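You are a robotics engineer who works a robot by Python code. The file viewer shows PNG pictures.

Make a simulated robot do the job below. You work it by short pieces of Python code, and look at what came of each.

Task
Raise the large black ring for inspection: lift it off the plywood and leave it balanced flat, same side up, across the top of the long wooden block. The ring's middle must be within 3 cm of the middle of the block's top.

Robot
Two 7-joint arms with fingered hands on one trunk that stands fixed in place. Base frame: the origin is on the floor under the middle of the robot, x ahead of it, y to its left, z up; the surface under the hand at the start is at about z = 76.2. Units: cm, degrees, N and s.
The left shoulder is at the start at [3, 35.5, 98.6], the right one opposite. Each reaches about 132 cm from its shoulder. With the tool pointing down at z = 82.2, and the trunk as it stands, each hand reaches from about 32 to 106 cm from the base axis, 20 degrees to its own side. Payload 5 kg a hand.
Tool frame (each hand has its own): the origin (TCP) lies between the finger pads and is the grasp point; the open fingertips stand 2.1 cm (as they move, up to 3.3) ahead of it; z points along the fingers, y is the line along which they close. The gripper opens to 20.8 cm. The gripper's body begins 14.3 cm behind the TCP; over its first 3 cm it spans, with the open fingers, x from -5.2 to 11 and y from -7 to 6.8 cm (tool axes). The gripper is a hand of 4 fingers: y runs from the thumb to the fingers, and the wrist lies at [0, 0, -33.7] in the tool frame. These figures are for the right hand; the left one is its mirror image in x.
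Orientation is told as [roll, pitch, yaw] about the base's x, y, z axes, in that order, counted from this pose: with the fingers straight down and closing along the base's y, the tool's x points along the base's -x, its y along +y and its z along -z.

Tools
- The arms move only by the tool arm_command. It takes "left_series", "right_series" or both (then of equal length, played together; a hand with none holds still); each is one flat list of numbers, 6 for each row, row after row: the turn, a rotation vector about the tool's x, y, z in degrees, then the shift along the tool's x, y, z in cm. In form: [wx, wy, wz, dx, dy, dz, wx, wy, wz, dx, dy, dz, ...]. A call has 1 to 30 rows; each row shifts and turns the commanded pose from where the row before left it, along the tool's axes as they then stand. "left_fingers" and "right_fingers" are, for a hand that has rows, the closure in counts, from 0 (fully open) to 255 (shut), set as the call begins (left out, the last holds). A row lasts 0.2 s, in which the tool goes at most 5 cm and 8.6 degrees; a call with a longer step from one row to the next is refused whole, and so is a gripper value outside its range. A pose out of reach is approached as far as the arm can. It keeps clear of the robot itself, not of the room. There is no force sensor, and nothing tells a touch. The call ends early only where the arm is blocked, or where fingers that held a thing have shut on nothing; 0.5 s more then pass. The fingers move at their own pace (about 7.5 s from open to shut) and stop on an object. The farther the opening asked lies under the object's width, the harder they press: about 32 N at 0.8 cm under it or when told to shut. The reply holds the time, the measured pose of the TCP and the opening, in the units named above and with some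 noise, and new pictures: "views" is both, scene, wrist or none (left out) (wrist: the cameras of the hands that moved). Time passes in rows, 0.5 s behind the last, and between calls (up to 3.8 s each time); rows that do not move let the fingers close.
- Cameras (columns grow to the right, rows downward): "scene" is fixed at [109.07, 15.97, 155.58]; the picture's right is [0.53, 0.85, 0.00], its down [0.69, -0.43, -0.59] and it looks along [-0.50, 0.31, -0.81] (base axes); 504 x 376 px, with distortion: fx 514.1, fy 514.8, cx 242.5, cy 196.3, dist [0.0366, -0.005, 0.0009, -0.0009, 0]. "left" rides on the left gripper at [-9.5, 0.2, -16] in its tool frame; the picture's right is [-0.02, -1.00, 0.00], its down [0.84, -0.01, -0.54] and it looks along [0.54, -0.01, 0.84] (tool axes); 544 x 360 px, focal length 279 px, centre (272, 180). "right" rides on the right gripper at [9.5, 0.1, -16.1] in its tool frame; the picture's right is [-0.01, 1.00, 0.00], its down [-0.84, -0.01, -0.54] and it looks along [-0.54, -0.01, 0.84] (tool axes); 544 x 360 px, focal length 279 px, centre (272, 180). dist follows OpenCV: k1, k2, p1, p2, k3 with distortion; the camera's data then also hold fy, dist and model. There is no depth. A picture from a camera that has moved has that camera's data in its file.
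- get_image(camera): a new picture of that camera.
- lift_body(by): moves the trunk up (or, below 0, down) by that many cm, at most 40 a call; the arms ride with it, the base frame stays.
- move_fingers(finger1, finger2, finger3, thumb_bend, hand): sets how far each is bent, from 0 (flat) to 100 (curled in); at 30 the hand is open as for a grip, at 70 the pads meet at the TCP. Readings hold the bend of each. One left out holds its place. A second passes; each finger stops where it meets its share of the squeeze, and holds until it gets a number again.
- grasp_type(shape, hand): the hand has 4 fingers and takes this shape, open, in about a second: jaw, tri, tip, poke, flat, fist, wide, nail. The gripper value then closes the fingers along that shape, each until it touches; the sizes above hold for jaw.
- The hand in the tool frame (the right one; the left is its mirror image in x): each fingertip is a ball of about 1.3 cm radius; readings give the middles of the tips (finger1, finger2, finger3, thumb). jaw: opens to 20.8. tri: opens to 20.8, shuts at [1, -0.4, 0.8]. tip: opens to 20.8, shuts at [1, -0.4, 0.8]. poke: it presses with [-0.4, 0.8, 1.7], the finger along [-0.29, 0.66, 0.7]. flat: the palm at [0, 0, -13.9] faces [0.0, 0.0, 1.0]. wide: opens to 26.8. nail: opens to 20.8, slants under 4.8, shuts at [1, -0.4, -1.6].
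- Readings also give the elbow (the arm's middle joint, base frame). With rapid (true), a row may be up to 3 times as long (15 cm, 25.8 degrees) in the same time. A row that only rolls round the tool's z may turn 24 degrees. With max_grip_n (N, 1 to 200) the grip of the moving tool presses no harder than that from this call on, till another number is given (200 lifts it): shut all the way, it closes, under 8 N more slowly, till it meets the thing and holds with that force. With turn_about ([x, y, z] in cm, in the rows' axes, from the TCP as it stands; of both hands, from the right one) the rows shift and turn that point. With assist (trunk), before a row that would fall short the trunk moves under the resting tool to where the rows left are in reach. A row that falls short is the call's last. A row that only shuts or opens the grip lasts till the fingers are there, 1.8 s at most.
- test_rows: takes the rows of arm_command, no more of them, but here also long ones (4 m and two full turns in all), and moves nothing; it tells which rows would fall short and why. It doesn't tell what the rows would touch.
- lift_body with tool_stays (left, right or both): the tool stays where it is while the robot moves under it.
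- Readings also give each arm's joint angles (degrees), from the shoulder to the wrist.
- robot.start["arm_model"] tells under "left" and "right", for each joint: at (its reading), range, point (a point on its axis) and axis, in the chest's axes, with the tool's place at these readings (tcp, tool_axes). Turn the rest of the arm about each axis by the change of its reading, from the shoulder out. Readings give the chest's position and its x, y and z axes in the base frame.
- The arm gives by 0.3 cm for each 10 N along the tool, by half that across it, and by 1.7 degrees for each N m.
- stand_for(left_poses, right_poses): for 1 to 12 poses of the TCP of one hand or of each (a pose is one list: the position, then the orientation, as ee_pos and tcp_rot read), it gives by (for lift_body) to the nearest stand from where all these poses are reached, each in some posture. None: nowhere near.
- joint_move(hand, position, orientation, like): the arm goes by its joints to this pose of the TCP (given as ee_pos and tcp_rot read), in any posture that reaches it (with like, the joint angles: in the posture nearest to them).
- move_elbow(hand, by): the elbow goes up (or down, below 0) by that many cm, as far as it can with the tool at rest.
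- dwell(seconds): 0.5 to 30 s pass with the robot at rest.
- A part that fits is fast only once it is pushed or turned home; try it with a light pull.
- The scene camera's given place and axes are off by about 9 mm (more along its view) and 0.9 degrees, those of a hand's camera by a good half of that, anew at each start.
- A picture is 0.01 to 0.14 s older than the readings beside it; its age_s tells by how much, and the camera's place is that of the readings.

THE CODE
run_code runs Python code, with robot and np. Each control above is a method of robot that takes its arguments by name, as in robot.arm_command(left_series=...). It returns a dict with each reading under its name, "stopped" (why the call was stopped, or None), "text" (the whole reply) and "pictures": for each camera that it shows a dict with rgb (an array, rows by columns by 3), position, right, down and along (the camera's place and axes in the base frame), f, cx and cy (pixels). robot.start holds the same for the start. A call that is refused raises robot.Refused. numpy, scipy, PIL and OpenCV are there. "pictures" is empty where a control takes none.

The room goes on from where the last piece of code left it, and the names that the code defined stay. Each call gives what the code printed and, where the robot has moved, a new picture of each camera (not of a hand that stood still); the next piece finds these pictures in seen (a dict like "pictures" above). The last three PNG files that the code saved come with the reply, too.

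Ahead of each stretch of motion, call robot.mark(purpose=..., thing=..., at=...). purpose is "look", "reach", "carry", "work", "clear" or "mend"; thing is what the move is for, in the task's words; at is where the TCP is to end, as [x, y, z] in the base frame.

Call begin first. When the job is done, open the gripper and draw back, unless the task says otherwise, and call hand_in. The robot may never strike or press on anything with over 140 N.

Request:
begin()

```text
The code runs in /workdir/runs/start0.
time: 0.0
left_ee_pos: [47.33, 65.85, 99.17]
left_tcp_rot: [-0.1, 0.0, 35.1]
left_finger_gap: 20.77
left_shape: jaw
left_bend: [30.0, 30.0, 30.0, 30.0]
left_fingertips: [[-2.9, 11.66, 0.84], [2.91, 11.73, 0.85], [2.93, -11.75, 0.86], [-2.91, -11.71, 0.8]]
left_joint angles: [10.2, 118.7, 11.6, 108.0, -56.4, 98.4, -33.4]
left_elbow: [2.92, 79.92, 123.9]
right_ee_pos: [54.82, 15.74, 97.47]
right_tcp_rot: [0.0, 0.0, 35.1]
right_finger_gap: 20.82
right_shape: jaw
right_bend: [30.0, 30.0, 30.0, 30.0]
right_fingertips: [[2.93, 11.55, 0.89], [-2.84, 11.67, 0.96], [-2.84, -11.58, 0.87], [2.85, -11.76, 0.8]]
right_joint angles: [124.6, -1.8, -90.1, 79.9, -58.0, 94.3, 137.8]
right_elbow: [46.22, -30.52, 125.46]
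trunk travel left (down, up): [-36.5, 25.6]
chest position: [1.07, -0.08, 98.68]
chest axes: [[0.9992, 0.0, -0.0408], [0.0, 1.0, 0.0], [0.0408, 0.0, 0.9992]]
at 0 s; pictures: scene, right, left
```

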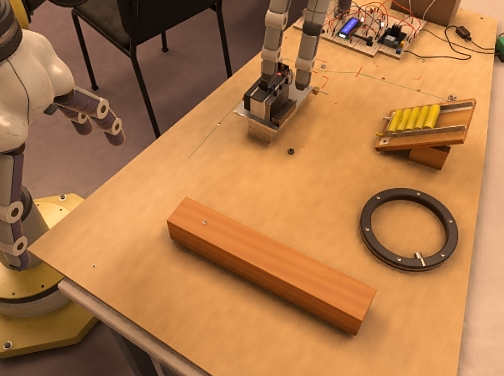

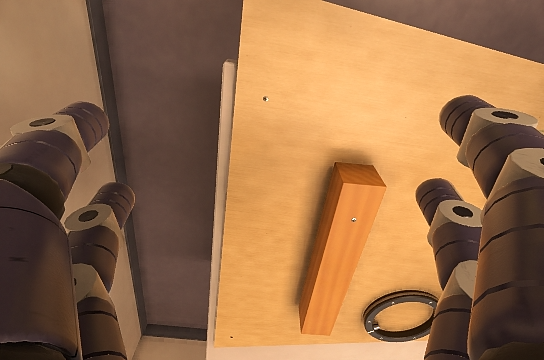

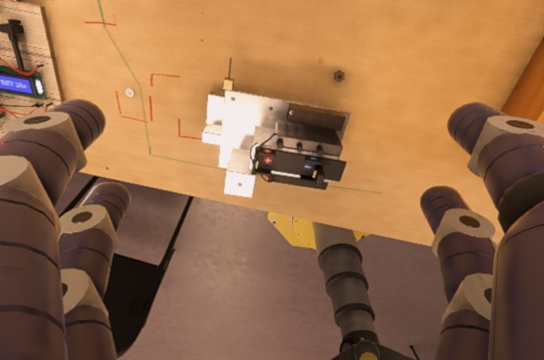

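```python
import cv2, json
from PIL import Image
S=robot.start
print([k for k in S.keys()])
for k,p in S['pictures'].items():
    print(k,{a:(b if a!='rgb' else b.shape) for a,b in p.items()})
print(json.dumps(S['arm_model'],default=lambda o:np.array(o).tolist()))
def up(img,box,s,name):
    x0,y0,x1,y1=box
    c=cv2.resize(img[y0:y1,x0:x1],None,fx=s,fy=s,interpolation=cv2.INTER_CUBIC)
    Image.fromarray(c).save(name)
P=S['pictures']
up(P['scene']['rgb'],(344,170,484,290),7,'a.png')
up(P['scene']['rgb'],(150,180,400,350),5,'b.png')
up(P['right']['rgb'],(280,140,460,360),5,'c.png')
```

```text
['stopped', 'text', 'time', 'left_ee_pos', 'left_tcp_rot', 'left_finger_gap', 'left_shape', 'left_bend', 'left_fingertips', 'left_joint angles', 'left_elbow', 'right_ee_pos', 'right_tcp_rot', 'right_finger_gap', 'right_shape', 'right_bend', 'right_fingertips', 'right_joint angles', 'right_elbow', 'trunk travel left (down, up)', 'chest position', 'chest axes', 'pictures', 'arm_model']
scene {'position': array([109.07,  15.97, 155.58]), 'right': array([0.5267, 0.85  , 0.    ]), 'down': array([ 0.6881, -0.4264, -0.5872]), 'along': array([-0.4991,  0.3093, -0.8095]), 'f': 514.1, 'cx': 242.5, 'cy': 196.3, 'fy': 514.8, 'dist': array([ 0.0366, -0.005 ,  0.0009, -0.0009,  0.    ]), 'model': 'radial', 'age_s': 0.063, 'rgb': (376, 504, 3)}
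right {'position': array([ 46.96,  10.38, 113.42]), 'right': array([-0.5639,  0.8258, -0.0009]), 'down': array([0.6957, 0.4757, 0.5382]), 'along': array([ 0.4449,  0.3028, -0.8428]), 'f': 279.1, 'cx': 272.0, 'cy': 180.0, 'age_s': 0.041, 'rgb': (360, 544, 3)}
left {'position': array([ 55.01,  71.52, 115.1 ]), 'right': array([ 5.865e-01, -8.100e-01, -3.000e-04]), 'down': array([-0.6819, -0.494 ,  0.5394]), 'along': array([-0.4371, -0.3161, -0.842 ]), 'f': 279.1, 'cx': 272.0, 'cy': 180.0, 'age_s': 0.021, 'rgb': (360, 544, 3)}
{"left": {"at": [10.19, 118.71, 11.57, 107.98, -56.37, 98.4, -33.36], "range": [[-66.0, 170.0], [-23.0, 147.0], [-147.0, 147.0], [2.0, 144.0], [-164.0, 164.0], [-115.0, 115.0], [-172.0, 172.0]], "point": [[2.0, 26.86, 0.0], [2.0, 35.53, 0.0], [0.7, 48.94, 7.23], [1.14, 79.87, 25.38], [15.67, 77.4, 30.22], [44.89, 65.81, 36.08], [45.12, 65.81, 30.59]], "axis": [[0.0, -1.0, 0.0], [0.9842, 0.0, 0.1769], [0.085, -0.877, -0.4729], [0.3494, 0.4707, -0.8102], [-0.9138, 0.3624, -0.1835], [0.3661, 0.9305, 0.0148], [-0.0408, 0.0001, 0.9992]], "slides": [false, false, false, false, false, false, false], "tcp": [46.27, 65.81, 2.4], "tool_axes": [[-0.817, -0.5757, -0.0333], [-0.5752, 0.8176, -0.0236], [0.0408, -0.0001, -0.9992]]}, "right": {"at": [124.61, -1.78, -90.12, 79.94, -57.97, 94.31, 137.79], "range": [[-66.0, 170.0], [-23.0, 147.0], [-147.0, 147.0], [2.0, 144.0], [-164.0, 164.0], [-115.0, 115.0], [-172.0, 172.0]], "point": [[2.0, -26.86, 0.0], [2.0, -35.53, 0.0], [14.58, -35.06, 8.68], [43.84, -30.23, 28.86], [48.66, -15.87, 32.15], [52.49, 15.78, 34.71], [52.71, 15.78, 29.22]], "axis": [[0.0, -1.0, 0.0], [0.5679, 0.0, -0.8231], [0.8227, 0.0311, 0.5676], [-0.568, 0.0021, 0.823], [0.1196, 0.9896, 0.0801], [-0.9916, 0.1231, -0.0403], [0.0406, 0.0, -0.9992]],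 "slides": [false, false, false, false, false, false, false], "tcp": [53.86, 15.78, 1.03], "tool_axes": [[-0.8171, -0.5756, -0.0332], [-0.5751, 0.8177, -0.0233], [0.0406, 0.0, -0.9992]]}}
at 0 s; pictures: a.png, b.png, c.png
```

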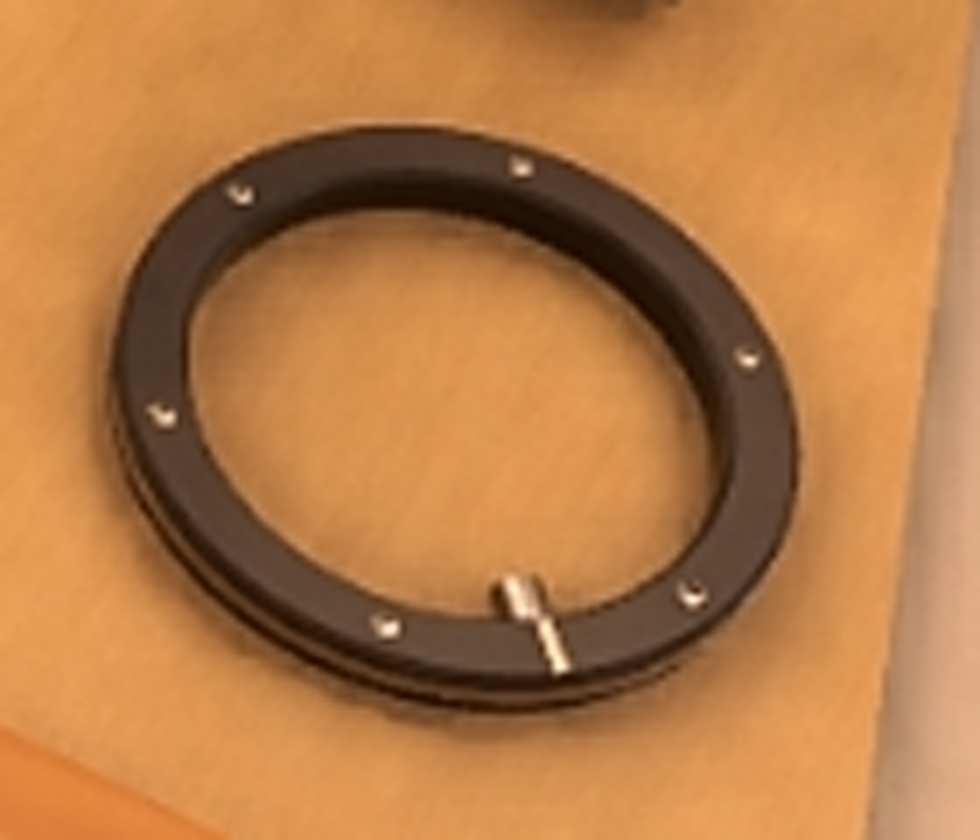

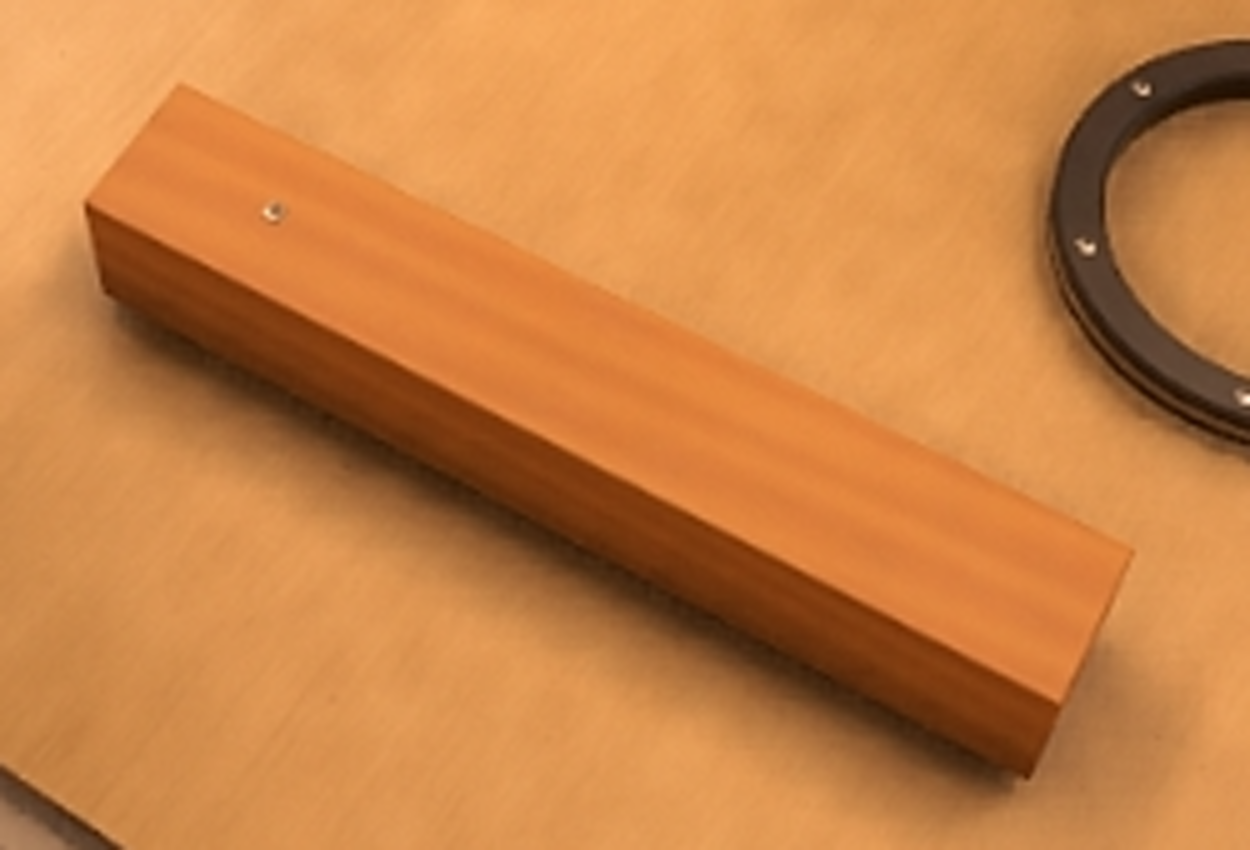

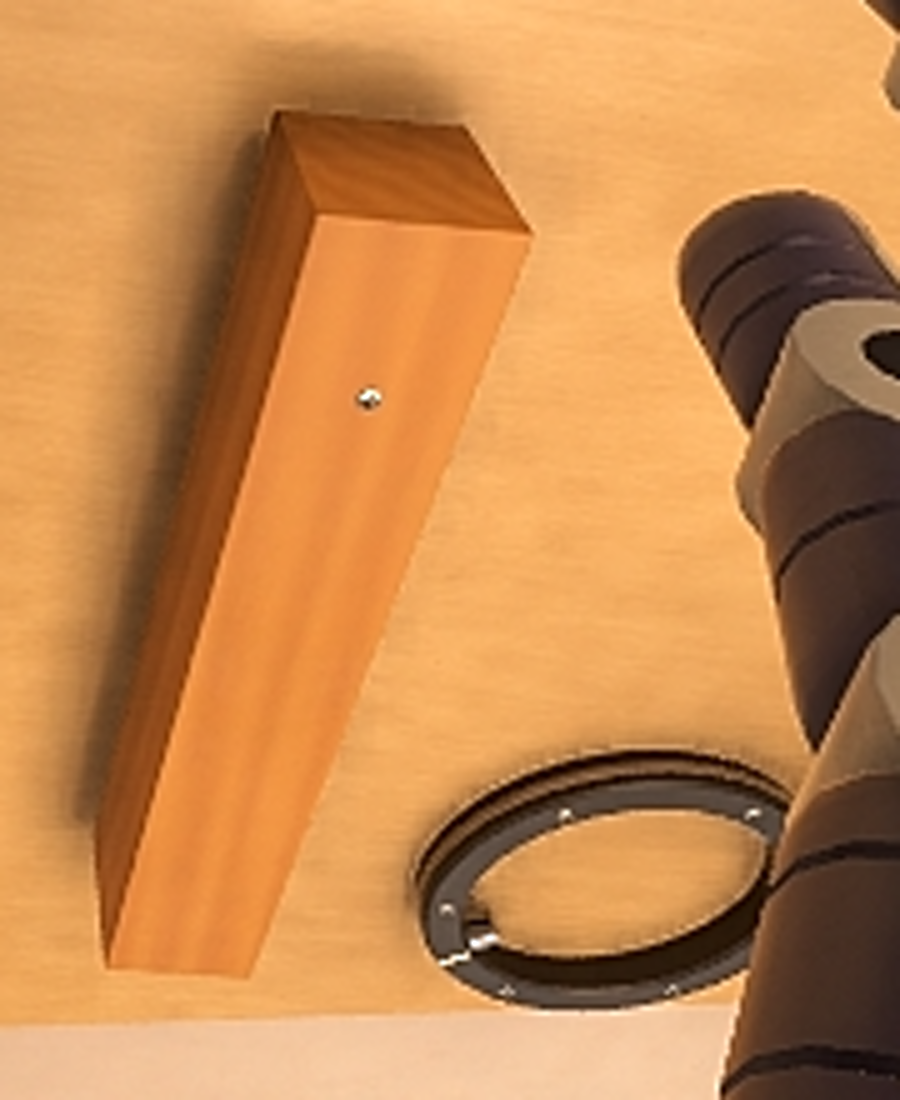

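```python
def ray(p,uv):
    u,v=uv
    if 'dist' in p:
        K=np.array([[p['f'],0,p['cx']],[0,p.get('fy',p['f']),p['cy']],[0,0,1]])
        x,y=cv2.undistortPoints(np.array([[[u,v]]],float),K,np.array(p['dist'])).ravel()
    else:
        x,y=(u-p['cx'])/p['f'],(v-p['cy'])/p['f']
    d=p['right']*x+p['down']*y+p['along']
    return np.array(p['position']),d/np.linalg.norm(d)
def onz(p,uv,z):
    o,d=ray(p,uv); return o+d*(z-o[2])/d[2]
def proj(p,X):
    X=np.atleast_2d(X)-p['position']
    x=X@p['right']/(X@p['along']); y=X@p['down']/(X@p['along'])
    if 'dist' in p:
        k1,k2,p1,p2,k3=p['dist']; r2=x*x+y*y; f=1+k1*r2+k2*r2*r2+k3*r2**3
        x,y=x*f+2*p1*x*y+p2*(r2+2*x*x), y*f+p1*(r2+2*y*y)+2*p2*x*y
    return np.c_[p['f']*x+p['cx'],p.get('fy',p['f'])*y+p['cy']]
def tri(obs):
    A=np.zeros((3,3));b=np.zeros(3);rs=[]
    for p,uv in obs:
        o,d=ray(p,uv);M=np.eye(3)-np.outer(d,d);A+=M;b+=M@o;rs.append((o,M))
    X=np.linalg.solve(A,b);return X,[round(float(np.linalg.norm(M@(X-o))),2) for o,M in rs]
def cu(box,s,xy): return (box[0]+(xy[0]+.5)/s-.5, box[1]+(xy[1]+.5)/s-.5)
np.set_printoptions(precision=2,suppress=True)
A=lambda *xy:cu((344,170),7,xy);B=lambda *xy:cu((150,180),5,xy);C=lambda *xy:cu((280,140),5,xy)
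sc,rc=P['scene'],P['right']
pairs={'top near R':(B(86,203),C(317,212)),'top near L':(B(181,82),C(532,234)),'top far L':(B(1135,551),C(248,978)),'top far R':(B(1061,704),C(108,966)),
'bot near R':(B(104,291),C(275,111)),'bot far R':(B(1030,779),C(95,835)),'screw':(B(273,211),C(369,398)),
's1':(A(163,413),C(566,814)),'s2':(A(240,193),C(753,814)),'s3':(A(386,626),C(447,909)),'s4':(A(692,595),C(507,991)),'s5':(A(748,356),C(671,991))}
for k,(a,b) in pairs.items():
    print(k,*tri([(sc,a),(rc,b)]))
for k in ['bot near R','bot far R']:
    print(k,onz(sc,pairs[k][0],76.2),onz(rc,pairs[k][1],76.2))
print('ply screw',*tri([(sc,(93.5,265.5)),(rc,(265.5,98.5))]))
print('nut',*tri([(sc,(291,151)),(P['left'],(339,75.5))]))
for a in [(163,413),(240,193),(521,166),(748,356),(692,595),(386,626)]: print(onz(sc,A(*a),78.2))
```

```text
top near R [59.4  31.1  79.44] [0.17, 0.17]
top near L [56.44 36.54 79.56] [0.32, 0.32]
top far L [89.43 53.4  81.08] [0.55, 0.55]
top far R [92.18 48.13 81.01] [0.5, 0.5]
bot near R [59.41 31.04 73.47] [0.13, 0.13]
bot far R [92.31 48.18 74.96] [0.46, 0.46]
screw [63.45 36.53 80.07] [0.33, 0.33]
s1 [77.81 62.33 76.39] [0.7, 0.7]
s2 [73.27 68.82 76.36] [0.83, 0.83]
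s3 [85.66 62.88 76.63] [0.72, 0.72]
s4 [88.94 70.01 76.69] [0.81, 0.81]
s5 [84.44 76.42 76.7 ] [0.85, 0.85]
bot near R [61.13 30.42 76.2 ] [58.53 29.75 76.2 ]
bot far R [92.77 47.23 76.2 ] [90.89 47.51 76.2 ]
ply screw [57.21 16.42 73.12] [0.21, 0.21]
nut [54.47 60.16 76.15] [1.23, 1.23]
[78.99 60.59 78.2 ]
[74.74 66.77 78.2 ]
[77.97 73.67 78.2 ]
[85.48 74.38 78.2 ]
[89.81 68.14 78.2 ]
[86.57 61.22 78.2 ]
at 0 s; pictures: none, as the robot has not moved
```

```python
from scipy.spatial.transform import Rotation as Rot
R0=np.diag([-1.,1,-1])
def Rof(rpy): return Rot.from_euler('xyz',rpy,degrees=True).as_matrix()@R0
def tips(r,h):
    return np.array(r[h+'_ee_pos'])+np.array(r[h+'_fingertips'])@Rof(r[h+'_tcp_rot']).T
def overlay(p,pts,rad,s,name,box=None):
    img=p['rgb'];box=box or (0,0,img.shape[1],img.shape[0])
    c=cv2.resize(img[box[1]:box[3],box[0]:box[2]],None,fx=s,fy=s,interpolation=cv2.INTER_CUBIC).copy()
    for X,uv in zip(pts,proj(p,pts)):
        d=(X-p['position'])@p['along']
        if d>1: cv2.circle(c,(int((uv[0]-box[0]+.5)*s),int((uv[1]-box[1]+.5)*s)),max(1,int(rad*p['f']/d*s)),(0,255,0),1)
    Image.fromarray(c).save(name)
T=np.r_[tips(S,'left'),tips(S,'right')];print(T)
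for k in P: overlay(P[k],T,1.3,3,k+'.png')
```

```text
[[43.   77.06 98.31]
 [38.21 73.77 98.3 ]
 [51.69 54.55 98.33]
 [56.44 57.94 98.39]
 [45.78 23.5  96.58]
 [50.43 26.92 96.51]
 [63.8   7.9  96.6 ]
 [59.25  4.48 96.67]]
at 0 s; pictures: scene.png, right.png, left.png
```

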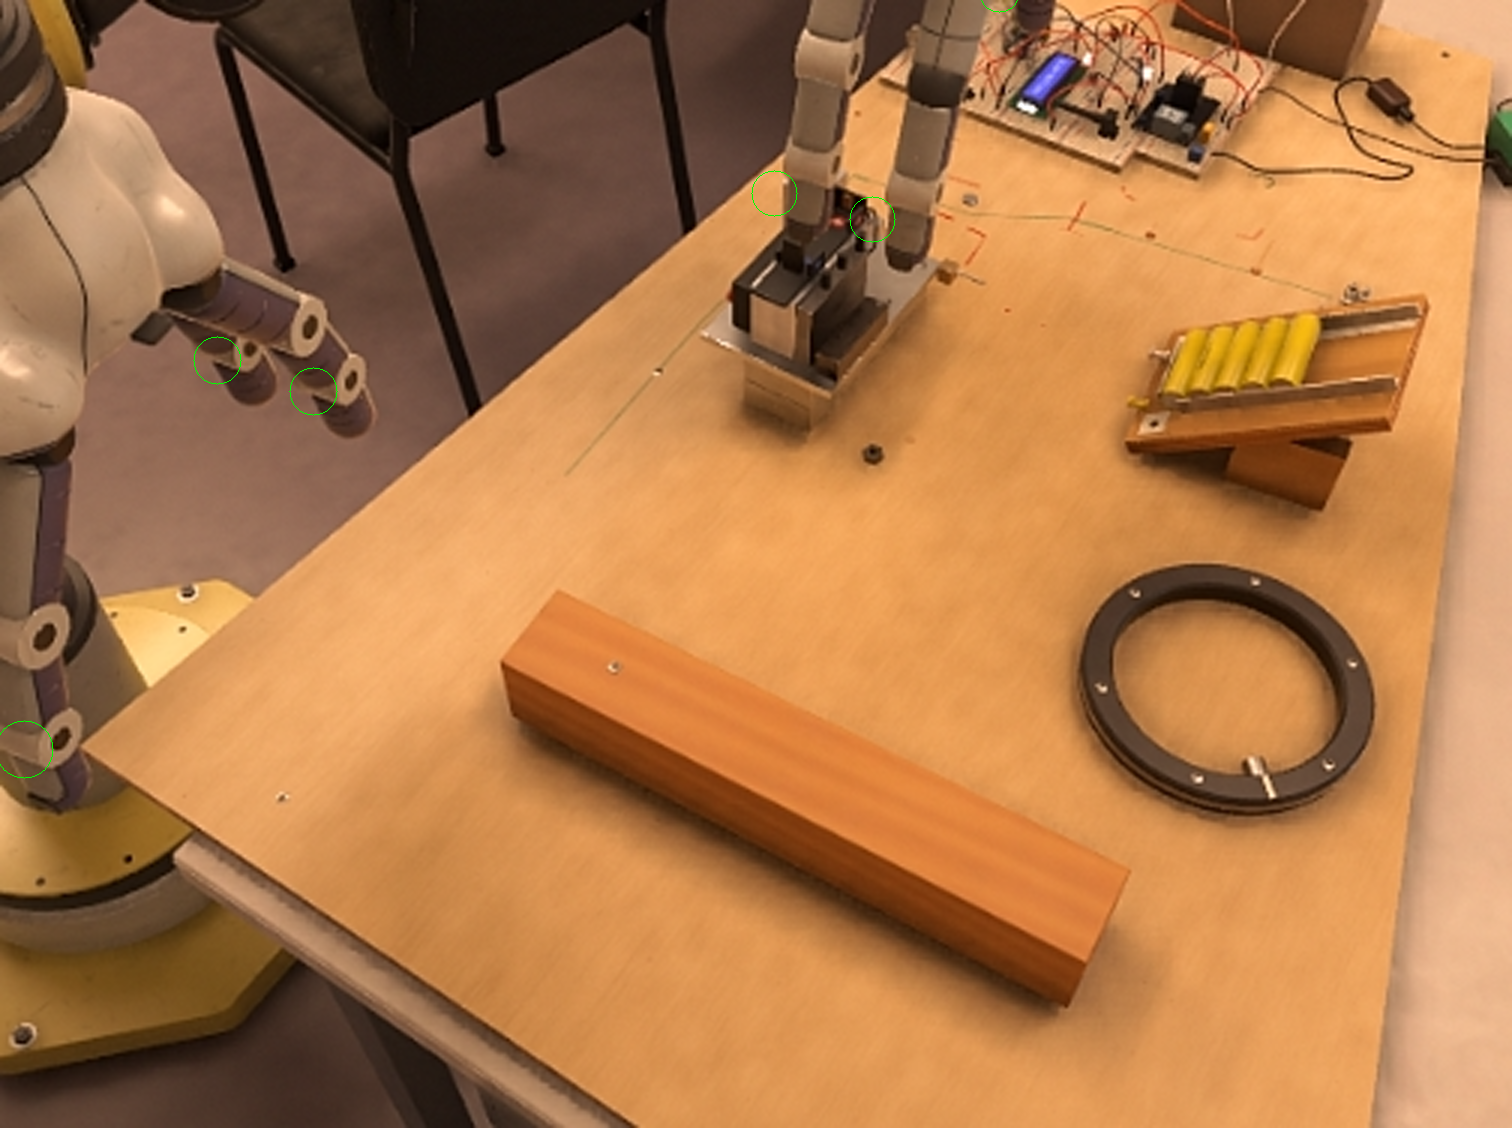

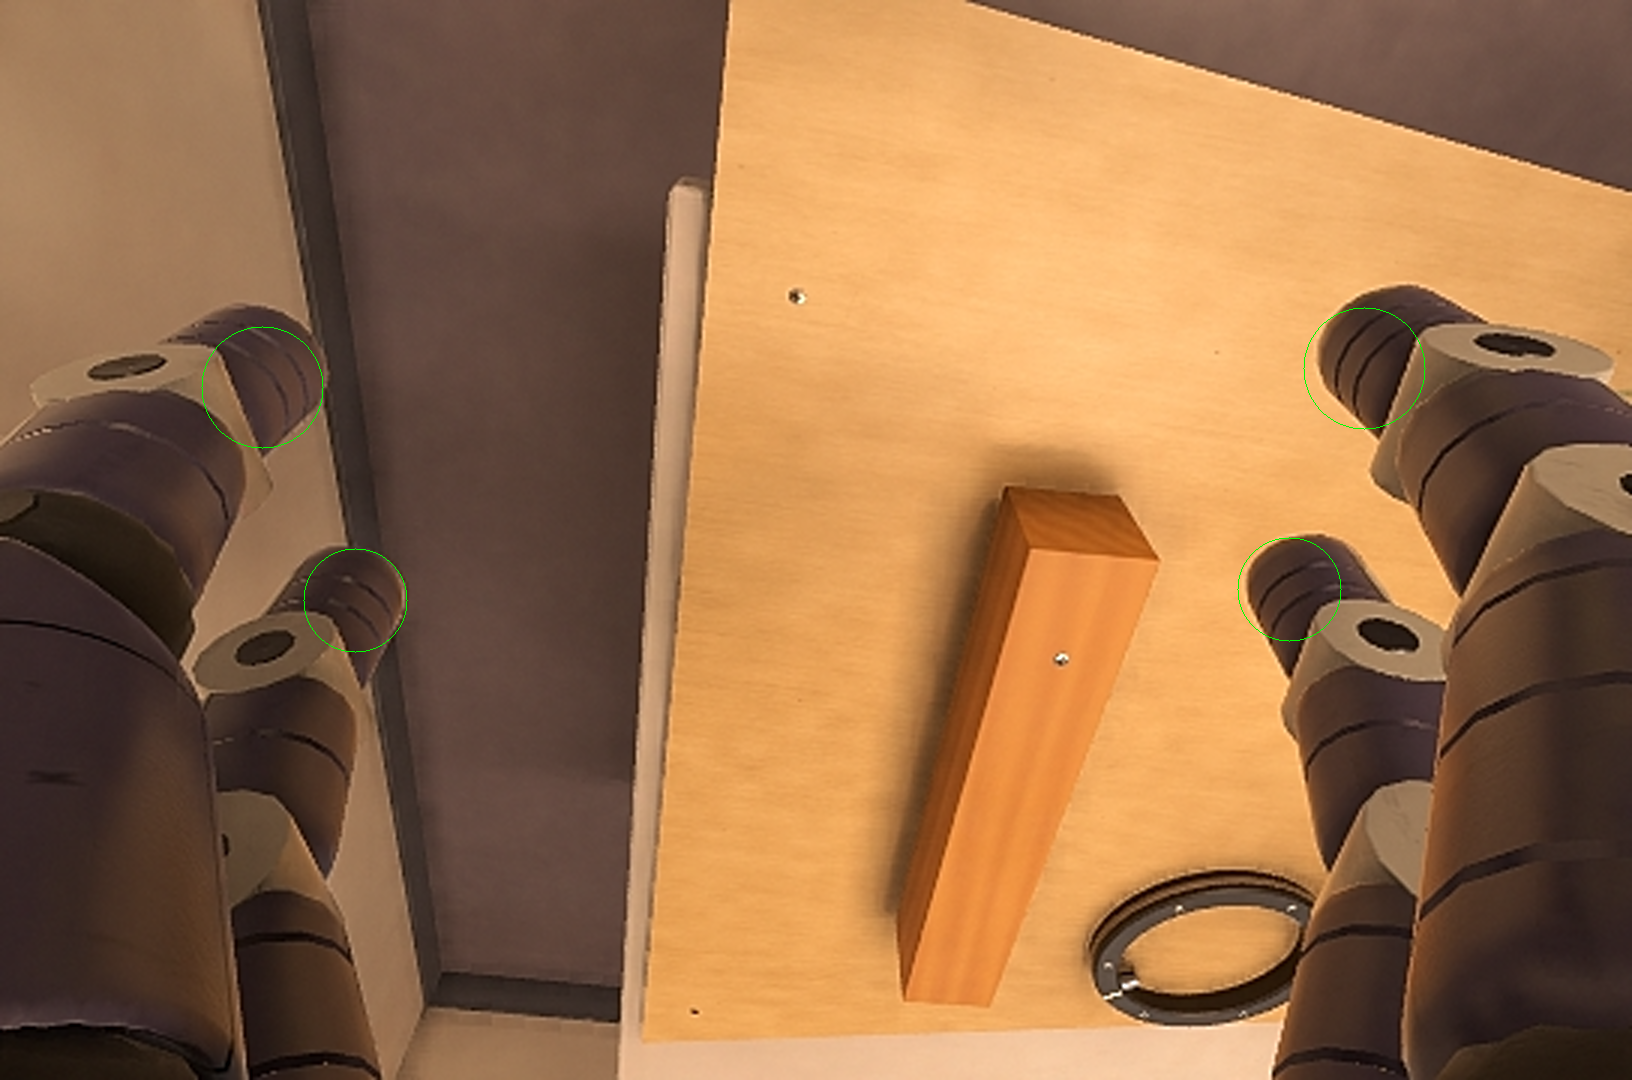

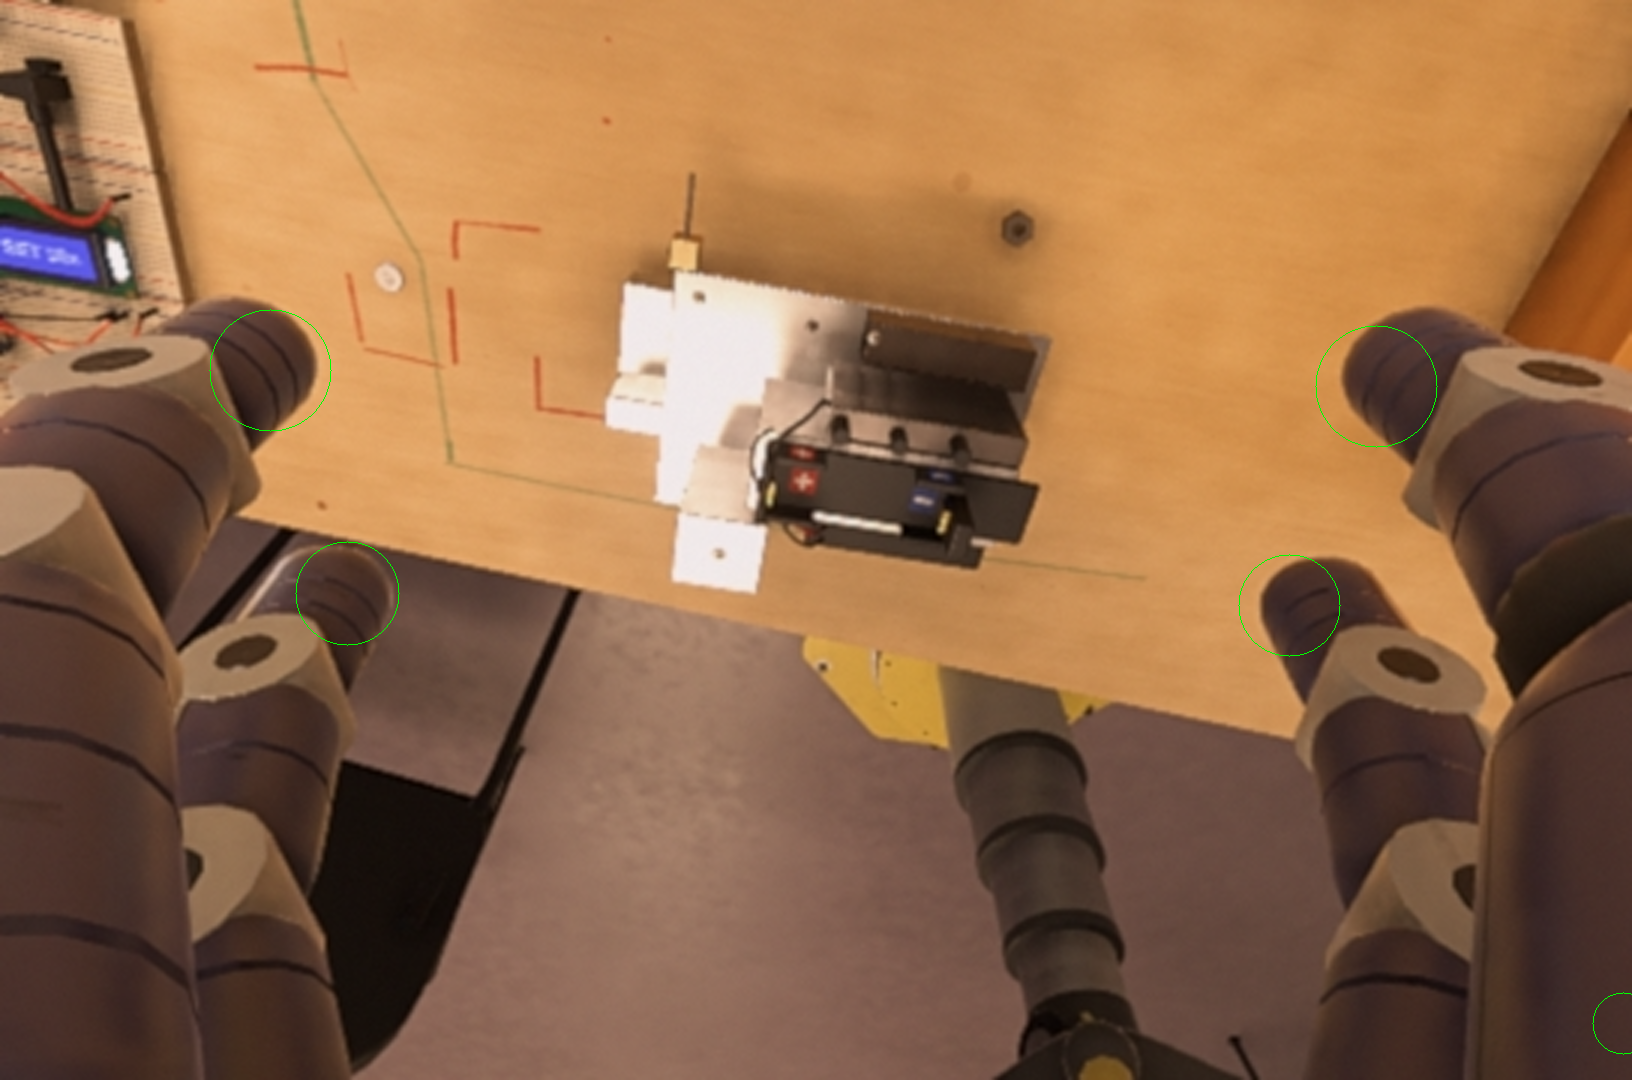

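```python
from scipy.optimize import least_squares
F=lambda *xy:cu((0,0),3,xy)
def corr(p,x):
    M=np.c_[p['right'],p['down'],p['along']]
    M2=M@Rot.from_rotvec(np.radians(x[:3])).as_matrix()
    q=dict(p);q['position']=p['position']+M@x[3:6];q['right'],q['down'],q['along']=M2.T
    return q
views={'s0':('scene',sc),'r0':('right',rc),'l0':('left',P['left'])}
pts={}  # name: (level, [(view,uv)])
lev={'top near R':'top','top near L':'top','top far L':'top','top far R':'top','bot near R':'ply','bot far R':'ply','screw':None,'s1':'ring','s2':'ring','s3':'ring','s4':'ring','s5':'ring'}
for k,(a,b) in pairs.items(): pts[k]=(lev[k],[('s0',a),('r0',b)])
pts['plyscrew']=('ply',[('s0',F(282,797)),('r0',F(797,296))])
pts['nut']=(None,[('s0',F(872,453)),('l0',F(1017,228))])
for i,(a,b) in enumerate([((566,474),(1144,577)),((1007,310),(606,120)),((1043,324),(608,39)),((910,440),(961,182)),((969,200),(389,277)),((1077,216),(312,68)),((984,235),(457,222)),((857,114),(322,505))]):
    pts['p%d'%i]=('ply',[('s0',F(*a)),('l0',F(*b))])
known=[('s0',T[4],F(249,380),1.5),('s0',T[5],F(348,412),1.5),('s0',T[6],F(60,782),2),('s0',T[3],F(908,244),1.5)]
cams=['scene','right','left']
def BA(verbose=True):
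    names=list(pts)
    X0=np.array([tri([(views[v][1],uv) for v,uv in pts[n][1]])[0] for n in names])
    def res(x):
        cx=x[:18].reshape(3,6);L=dict(zip(['ply','top','ring'],x[18:21]));X=x[21:].reshape(-1,3)
        V={v:corr(p,cx[cams.index(c)]) for v,(c,p) in views.items()}
        r=[cx[0]/[.9,.9,.9,.8,.8,1.3],cx[1]/[.45,.45,.45,.35,.35,.5],cx[2]/[.45,.45,.45,.35,.35,.5],[(L['ply']-76.2)/.2]]
        for n,Y in zip(names,X):
            l,o=pts[n]
            if l:r.append([(Y[2]-L[l])/.05])
            for v,uv in o:r.append((proj(V[v],Y)[0]-uv)/.5)
        for v,Y,uv,s in known:r.append((proj(V[v],Y)[0]-uv)/s)
        return np.concatenate(r)
    s=least_squares(res,np.r_[np.zeros(18),76.2,82,78,X0.ravel()],loss='soft_l1',f_scale=2)
    x=s.x;sd=np.sqrt(np.diag(np.linalg.inv(s.jac.T@s.jac)))
    if verbose:
        print('cost',s.cost,len(s.fun),np.abs(s.fun).max());print(x[:18].reshape(3,6));print(x[18:21],sd[18:21])
        for n,Y,e in zip(names,x[21:].reshape(-1,3),sd[21:].reshape(-1,3)):print(n,Y,e)
    return dict(zip(cams,x[:18].reshape(3,6))),x[18:21],dict(zip(names,x[21:].reshape(-1,3)))
CX,LV,XP=BA()
scc=corr(sc,CX['scene'])
def circ(Q):
    Q=np.array(Q)[:,:2];s=np.linalg.lstsq(np.c_[2*Q,np.ones(len(Q))],(Q**2).sum(1),rcond=None)[0];r=np.sqrt(s[2]+s[0]**2+s[1]**2);return s[:2],r,np.linalg.norm(Q-s[:2],axis=1)-r
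print(circ([onz(scc,A(*a),LV[2]) for a in [(163,413),(240,193),(521,166),(748,356),(692,595),(386,626)]]))
print('outer',circ([onz(scc,A(*a),LV[2]-.1) for a in [(400,125),(600,172),(730,280),(799,450),(740,595),(520,683),(300,622),(165,480),(119,350),(200,190)]]))
print('inner',circ([onz(scc,A(*a),LV[2]-.1) for a in [(400,175),(600,235),(735,450),(660,585),(440,615),(260,510),(188,350)]]))
print('knob',onz(scc,A(515,595),LV[2]),onz(scc,A(560,670),LV[2]))
bt=np.array([XP[k] for k in ['top near R','top near L','top far L','top far R']]);print(bt.mean(0),np.linalg.norm(bt-np.roll(bt,1,0),axis=1))
d=(bt[2]+bt[3]-bt[0]-bt[1]);print(np.degrees(np.arctan2(d[1],d[0])))
print('ramp',onz(scc,F(1128,449),76.2),onz(scc,F(1322,509),76.2),onz(scc,F(1228,476),76.2),onz(scc,F(1392,430),83))
```

```text
cost 11.681426704329319 135 1.835698773338379
[[ 0.48 -0.94 -0.16 -0.41 -0.61  0.35]
 [ 0.57 -0.33  0.04  0.02  0.4   0.38]
 [ 0.25 -0.31  0.1  -0.08  0.11  0.67]]
[76.18 81.96 77.88] [0.18 0.19 0.24]
top near R [58.69 29.57 81.94] [0.2  0.14 0.19]
top near L [55.92 34.75 81.96] [0.2  0.15 0.19]
top far L [87.74 51.84 81.98] [0.27 0.25 0.19]
top far R [90.43 46.72 81.95] [0.27 0.24 0.19]
bot near R [58.71 29.53 76.18] [0.21 0.15 0.18]
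bot far R [90.5  46.68 76.17] [0.27 0.24 0.18]
screw [62.53 34.92 82.13] [0.2  0.15 0.21]
s1 [76.4  60.13 77.88] [0.25 0.26 0.24]
s2 [72.03 66.34 77.88] [0.26 0.28 0.24]
s3 [84.04 60.84 77.88] [0.27 0.28 0.24]
s4 [87.23 67.78 77.88] [0.29 0.32 0.24]
s5 [82.85 73.96 77.89] [0.3  0.34 0.24]
plyscrew [56.66 15.64 76.17] [0.23 0.17 0.18]
nut [53.05 59.71 76.58] [0.27 0.23 0.23]
p0 [43.43 41.12 76.19] [0.27 0.2  0.18]
p1 [46.32 76.27 76.17] [0.31 0.31 0.18]
p2 [48.92 77.57 76.17] [0.3  0.31 0.18]
p3 [53.05 62.82 76.17] [0.27 0.24 0.18]
p4 [34.87 81.25 76.17] [0.37 0.35 0.18]
p5 [41.1  86.77 76.19] [0.35 0.38 0.18]
p6 [38.91 79.69 76.18] [0.34 0.34 0.18]
p7 [21.21 79.84 76.17] [0.47 0.37 0.18]
(array([79.65, 67.04]), np.float64(7.636337429673794), array([-0.01,  0.01, -0.01, -0.  ,  0.01, -0.  ]))
outer (array([79.64, 67.06]), np.float64(8.449471451956319), array([ 0.01,  0.09, -0.05, -0.02, -0.07,  0.09,  0.09, -0.17,  0.06,
       -0.03]))
inner (array([79.75, 67.09]), np.float64(6.790253261746023), array([ 0.07, -0.1 , -0.01,  0.08,  0.01, -0.11,  0.06]))
knob [85.03 64.08 77.88] [87.15 63.57 77.88]
[73.2  40.72 81.96] [36.07  5.88 36.12  5.79]
28.307033636127624
ramp [61.61 74.92 76.2 ] [72.37 82.29 76.2 ] [66.99 79.02 76.2 ] [73.   84.81 83.  ]
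at 0 s; pictures: none, as the robot has not moved
```

```python
def rows_from(p0,Ra,poses):
    out=[];p=np.array(p0,float);R=Ra
    for q,Rq in poses:
        out+=list(np.degrees(Rot.from_matrix(R.T@Rq).as_rotvec()))+list(R.T@(np.array(q)-p));p=np.array(q,float);R=Rq
    return [float(v) for v in out]
def ease(n): 
    t=np.arange(1,n+1)/n;return t*t*(3-2*t)
def slerp(Ra,Rb,s): return Ra@Rot.from_rotvec(Rot.from_matrix(Ra.T@Rb).as_rotvec()*s).as_matrix()
def bez(cp,s):
    cp=[np.array(c,float) for c in cp]
    while len(cp)>1: cp=[a+(b-a)*s for a,b in zip(cp,cp[1:])]
    return cp[0]
def path(r,cps,rpy,n):
    p0=np.array(r['left_ee_pos']);Ra=Rof(r['left_tcp_rot']);Rb=Rof(rpy)
    return rows_from(p0,Ra,[(bez([p0]+cps,s),slerp(Ra,Rb,s)) for s in ease(n)])
def show(r):
    print('stopped',r['stopped'])
    for k in r:
        if k.startswith('left_') or k in('time','chest position'):print(k,r[k])
YAW=28.3;Rg=Rof([0,0,YAW])
t=robot.test_rows(left_series=rows_from(S['left_ee_pos'],Rof(S['left_tcp_rot']),[([79.65,67.05,88],Rg),([79.65,67.05,79.2],Rg),([79.65,67.05,89],Rg),([73.2,40.7,89],Rg),([73.2,40.7,85],Rg),([73.2,40.7,100],Rg)]))
print(t['text'])
```

```text
every row is in reach
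left fingertips at the last pose, as now bent (base frame): [[70.2, 52.4, 99.2], [65.1, 49.6, 99.2], [76.3, 29.0, 99.1], [81.4, 31.8, 99.1]]
at 0 s; pictures: scene
```

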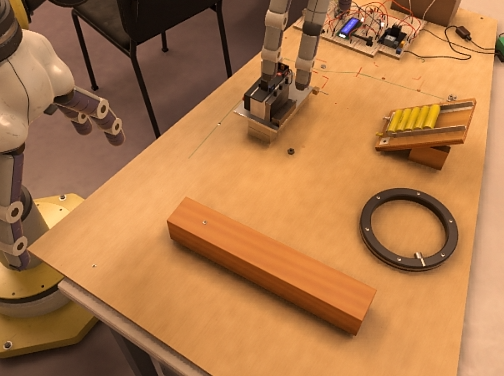

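```python
robot.mark(purpose='reach',thing='large black ring',at=[79.65,67.05,79.2])
r=robot.arm_command(left_series=path(S,[[68,66.5,99],[79.65,67.05,97],[79.65,67.05,87.5]],[0,0,YAW],14),left_fingers=22,views='both')
show(r);r1=r
```

```text
stopped None
time 3.3
left_ee_pos [79.68, 67.04, 87.6]
left_tcp_rot [0.0, 0.2, 28.2]
left_finger_gap 18.85
left_shape jaw
left_bend [33.0, 33.0, 34.0, 34.0]
left_fingertips [[-2.82, 10.82, 0.95], [2.86, 10.83, 0.91], [2.87, -10.8, 0.9], [-2.91, -10.84, 0.9]]
left_joint angles [-42.5, 137.3, 32.2, 66.8, -51.9, 84.0, -56.4]
left_elbow [32.33, 68.5, 124.05]
chest position [1.07, -0.09, 98.7]
at 3 s; pictures: scene, left
```

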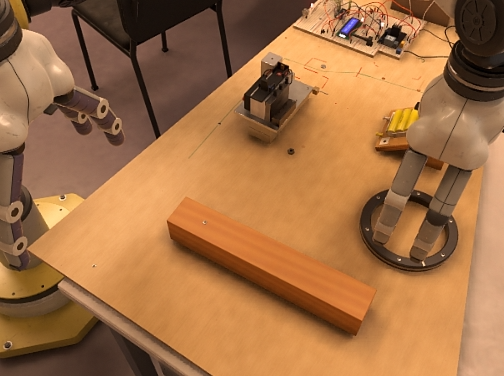

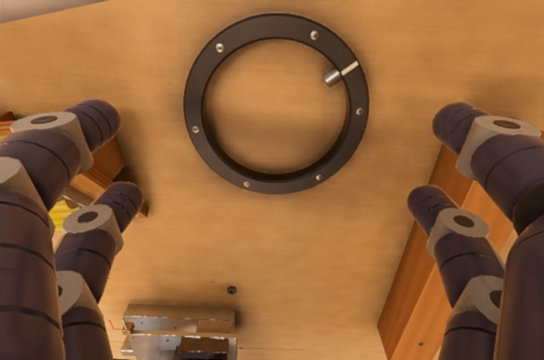

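```python
l1=seen['left'];s1=seen['scene']
up(l1['rgb'],(170,0,390,210),6,'a.png')
def blob(img,uv,rad=6):
    g=img.astype(float).mean(2);u,v=uv
    for _ in range(3):
        yy,xx=np.mgrid[:g.shape[0],:g.shape[1]];m=(xx-u)**2+(yy-v)**2<=rad**2
        bg=np.percentile(g[m],15);w=np.clip(g-bg-10,0,30)*m
        u,v=(w*xx).sum()/w.sum(),(w*yy).sum()/w.sum()
    return u,v
lc=corr(l1,CX['left'])
for k in ['s1','s2','s3','s4','s5','nut','screw']:print(k,proj(lc,XP[k]))
up(l1['rgb'],(100,180,480,360),4,'b.png')
overlay(corr(s1,CX['scene']),tips(r,'left'),1.3,6,'c.png',(340,130,504,290))
```

```text
s1 [[317.57 172.87]]
s2 [[245.86 179.57]]
s3 [[357.86 106.83]]
s4 [[313.28  30.57]]
s5 [[219.57  42.64]]
nut [[230.96 287.44]]
screw [[417.58 339.12]]
at 3 s; pictures: a.png, b.png, c.png
```

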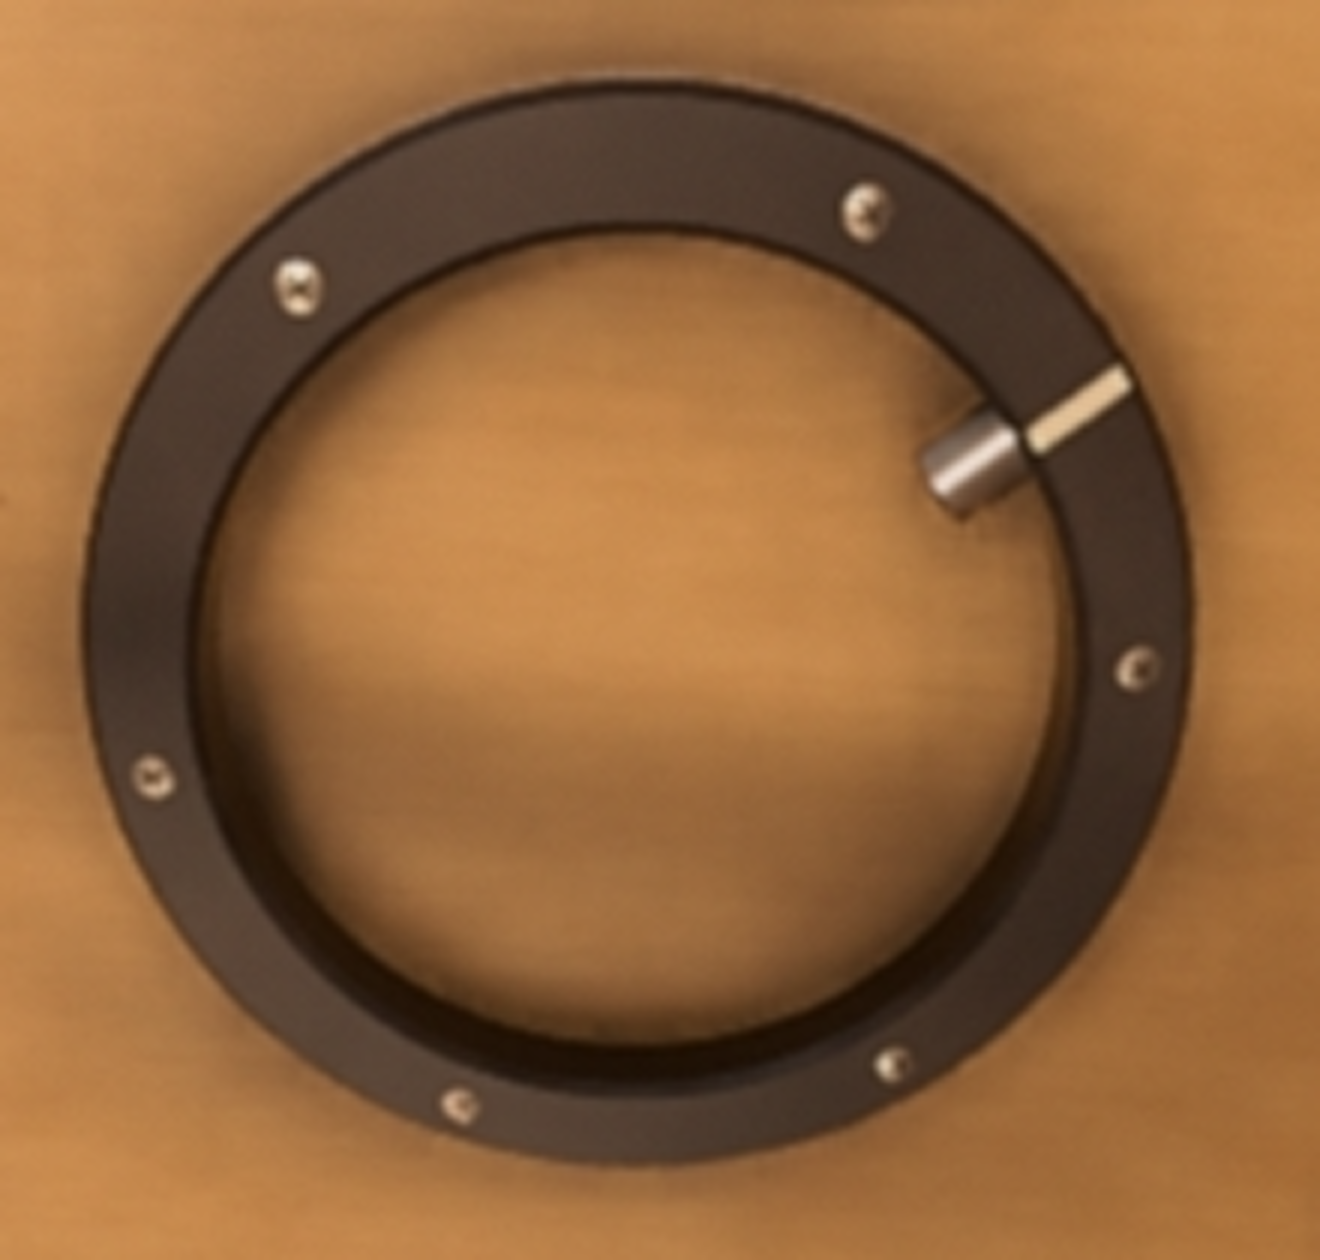

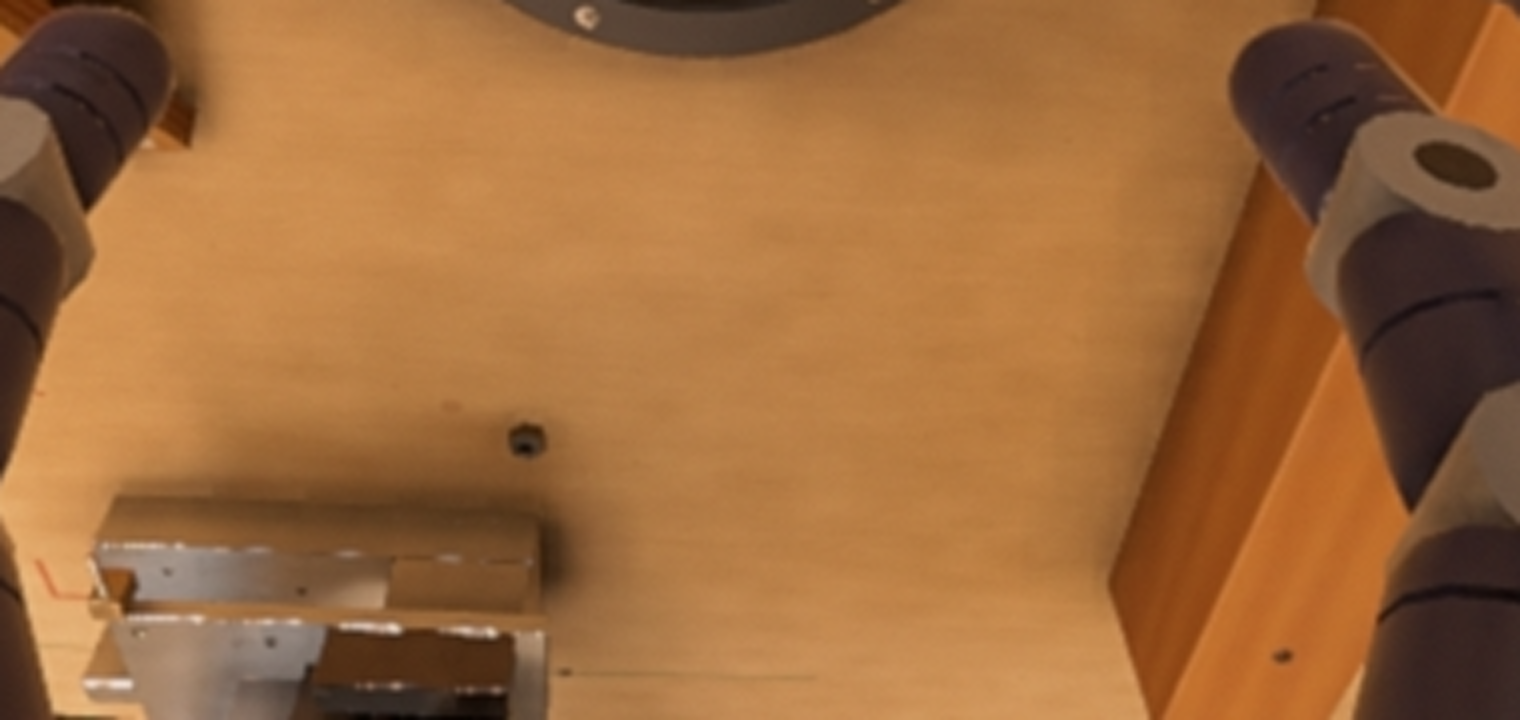

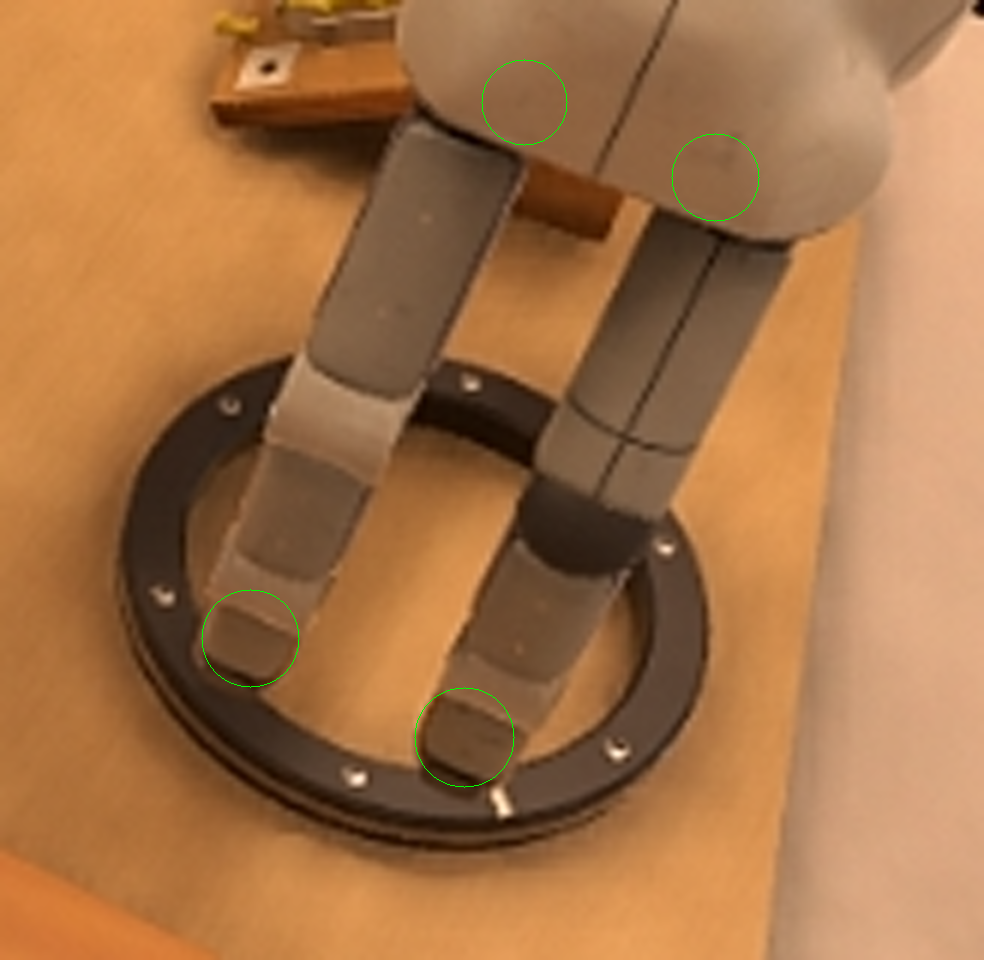

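```python
D=lambda *xy:cu((170,0),6,xy);E=lambda *xy:cu((100,180),4,xy)
views['l1']=('left',l1)
for k,uv in {'s1':D(893,1065),'s2':D(460,1105),'s3':D(1138,668),'s4':D(868,211),'s5':D(298,287),'nut':E(527,440),'screw':E(1283,656),'p3':E(451,406),'p1':E(40,393),'p0':E(820,678)}.items(): pts[k][1].append(('l1',uv))
pts['s6']=('ring',[('s0',A(521,166)),('l1',D(153,777))])
pts['bot near L']=('ply',[('r0',C(466,127)),('l1',E(1109,582))])
CX,LV,XP=BA()
print(circ([XP['s%d'%i] for i in range(1,7)]))
lc=corr(l1,CX['left'])
outer=[(640,78),(82,620),(1195,620),(640,1166),(1125,355),(300,197),(200,950),(1000,1035)]
for z in (LV[2]-.1,LV[2]-.25):print(z,circ([onz(lc,D(*a),z) for a in outer]))
print('inner top',circ([onz(lc,D(*a),LV[2]-.1) for a in [(640,222),(186,650),(1090,650),(640,1097)]]))
print(onz(lc,D(640,1097),LV[2]-.1),onz(lc,D(640,1046),LV[0]))
```

```text
cost 22.06241051181773 165 2.314415931710073
[[ 0.35 -0.32  0.03 -1.49 -0.86  0.98]
 [ 0.58 -0.29  0.38  0.12  0.36  0.57]
 [ 0.43 -0.74  0.5   0.26 -0.04  0.92]]
[76.25 82.05 78.03] [0.16 0.18 0.19]
top near R [58.62 29.6  82.03] [0.19 0.14 0.18]
top near L [55.9  34.76 82.06] [0.19 0.14 0.18]
top far L [87.53 51.54 82.07] [0.22 0.17 0.18]
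top far R [90.16 46.42 82.05] [0.21 0.17 0.18]
bot near R [58.64 29.6  76.26] [0.19 0.14 0.17]
bot far R [90.25 46.43 76.25] [0.22 0.17 0.17]
screw [62.43 34.85 82.27] [0.19 0.14 0.17]
s1 [76.33 59.89 78.02] [0.22 0.17 0.19]
s2 [72.04 66.11 78.03] [0.23 0.18 0.19]
s3 [83.95 60.53 78.03] [0.22 0.18 0.19]
s4 [87.18 67.42 78.03] [0.23 0.19 0.19]
s5 [82.82 73.64 78.04] [0.24 0.2  0.19]
plyscrew [56.53 15.82 76.24] [0.19 0.15 0.17]
nut [53.17 59.7  76.56] [0.24 0.18 0.18]
p0 [43.53 41.27 76.25] [0.22 0.16 0.17]
p1 [46.68 76.17 76.23] [0.25 0.2  0.17]
p2 [49.25 77.43 76.25] [0.25 0.2  0.17]
p3 [53.21 62.79 76.23] [0.24 0.18 0.17]
p4 [35.37 81.21 76.24] [0.27 0.21 0.17]
p5 [41.58 86.64 76.26] [0.26 0.22 0.17]
p6 [39.36 79.63 76.25] [0.26 0.21 0.17]
p7 [21.83 79.93 76.24] [0.29 0.21 0.17]
s6 [75.28 72.97 78.03] [0.24 0.2  0.19]
bot near L [55.88 34.67 76.27] [0.2  0.16 0.17]
(array([79.61, 66.75]), np.float64(7.594625711435707), array([ 0.01,  0.01, -0.01,  0.  ,  0.01, -0.01]))
77.93082916891746 (array([79.69, 66.73]), np.float64(8.39531311592336), array([ 0.02,  0.04, -0.02,  0.03, -0.01, -0.01, -0.06,  0.02]))
77.78082916891745 (array([79.64, 66.7 ]), np.float64(8.446271751054582), array([ 0.02,  0.05, -0.02,  0.03, -0.01, -0.01, -0.06,  0.02]))
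inner top (array([79.61, 66.72]), np.float64(6.869865300298981), array([-0.01,  0.01,  0.01, -0.01]))
[73.61 63.39 77.93] [73.64 63.39 76.25]
at 3 s; pictures: none, as the robot has not moved
```

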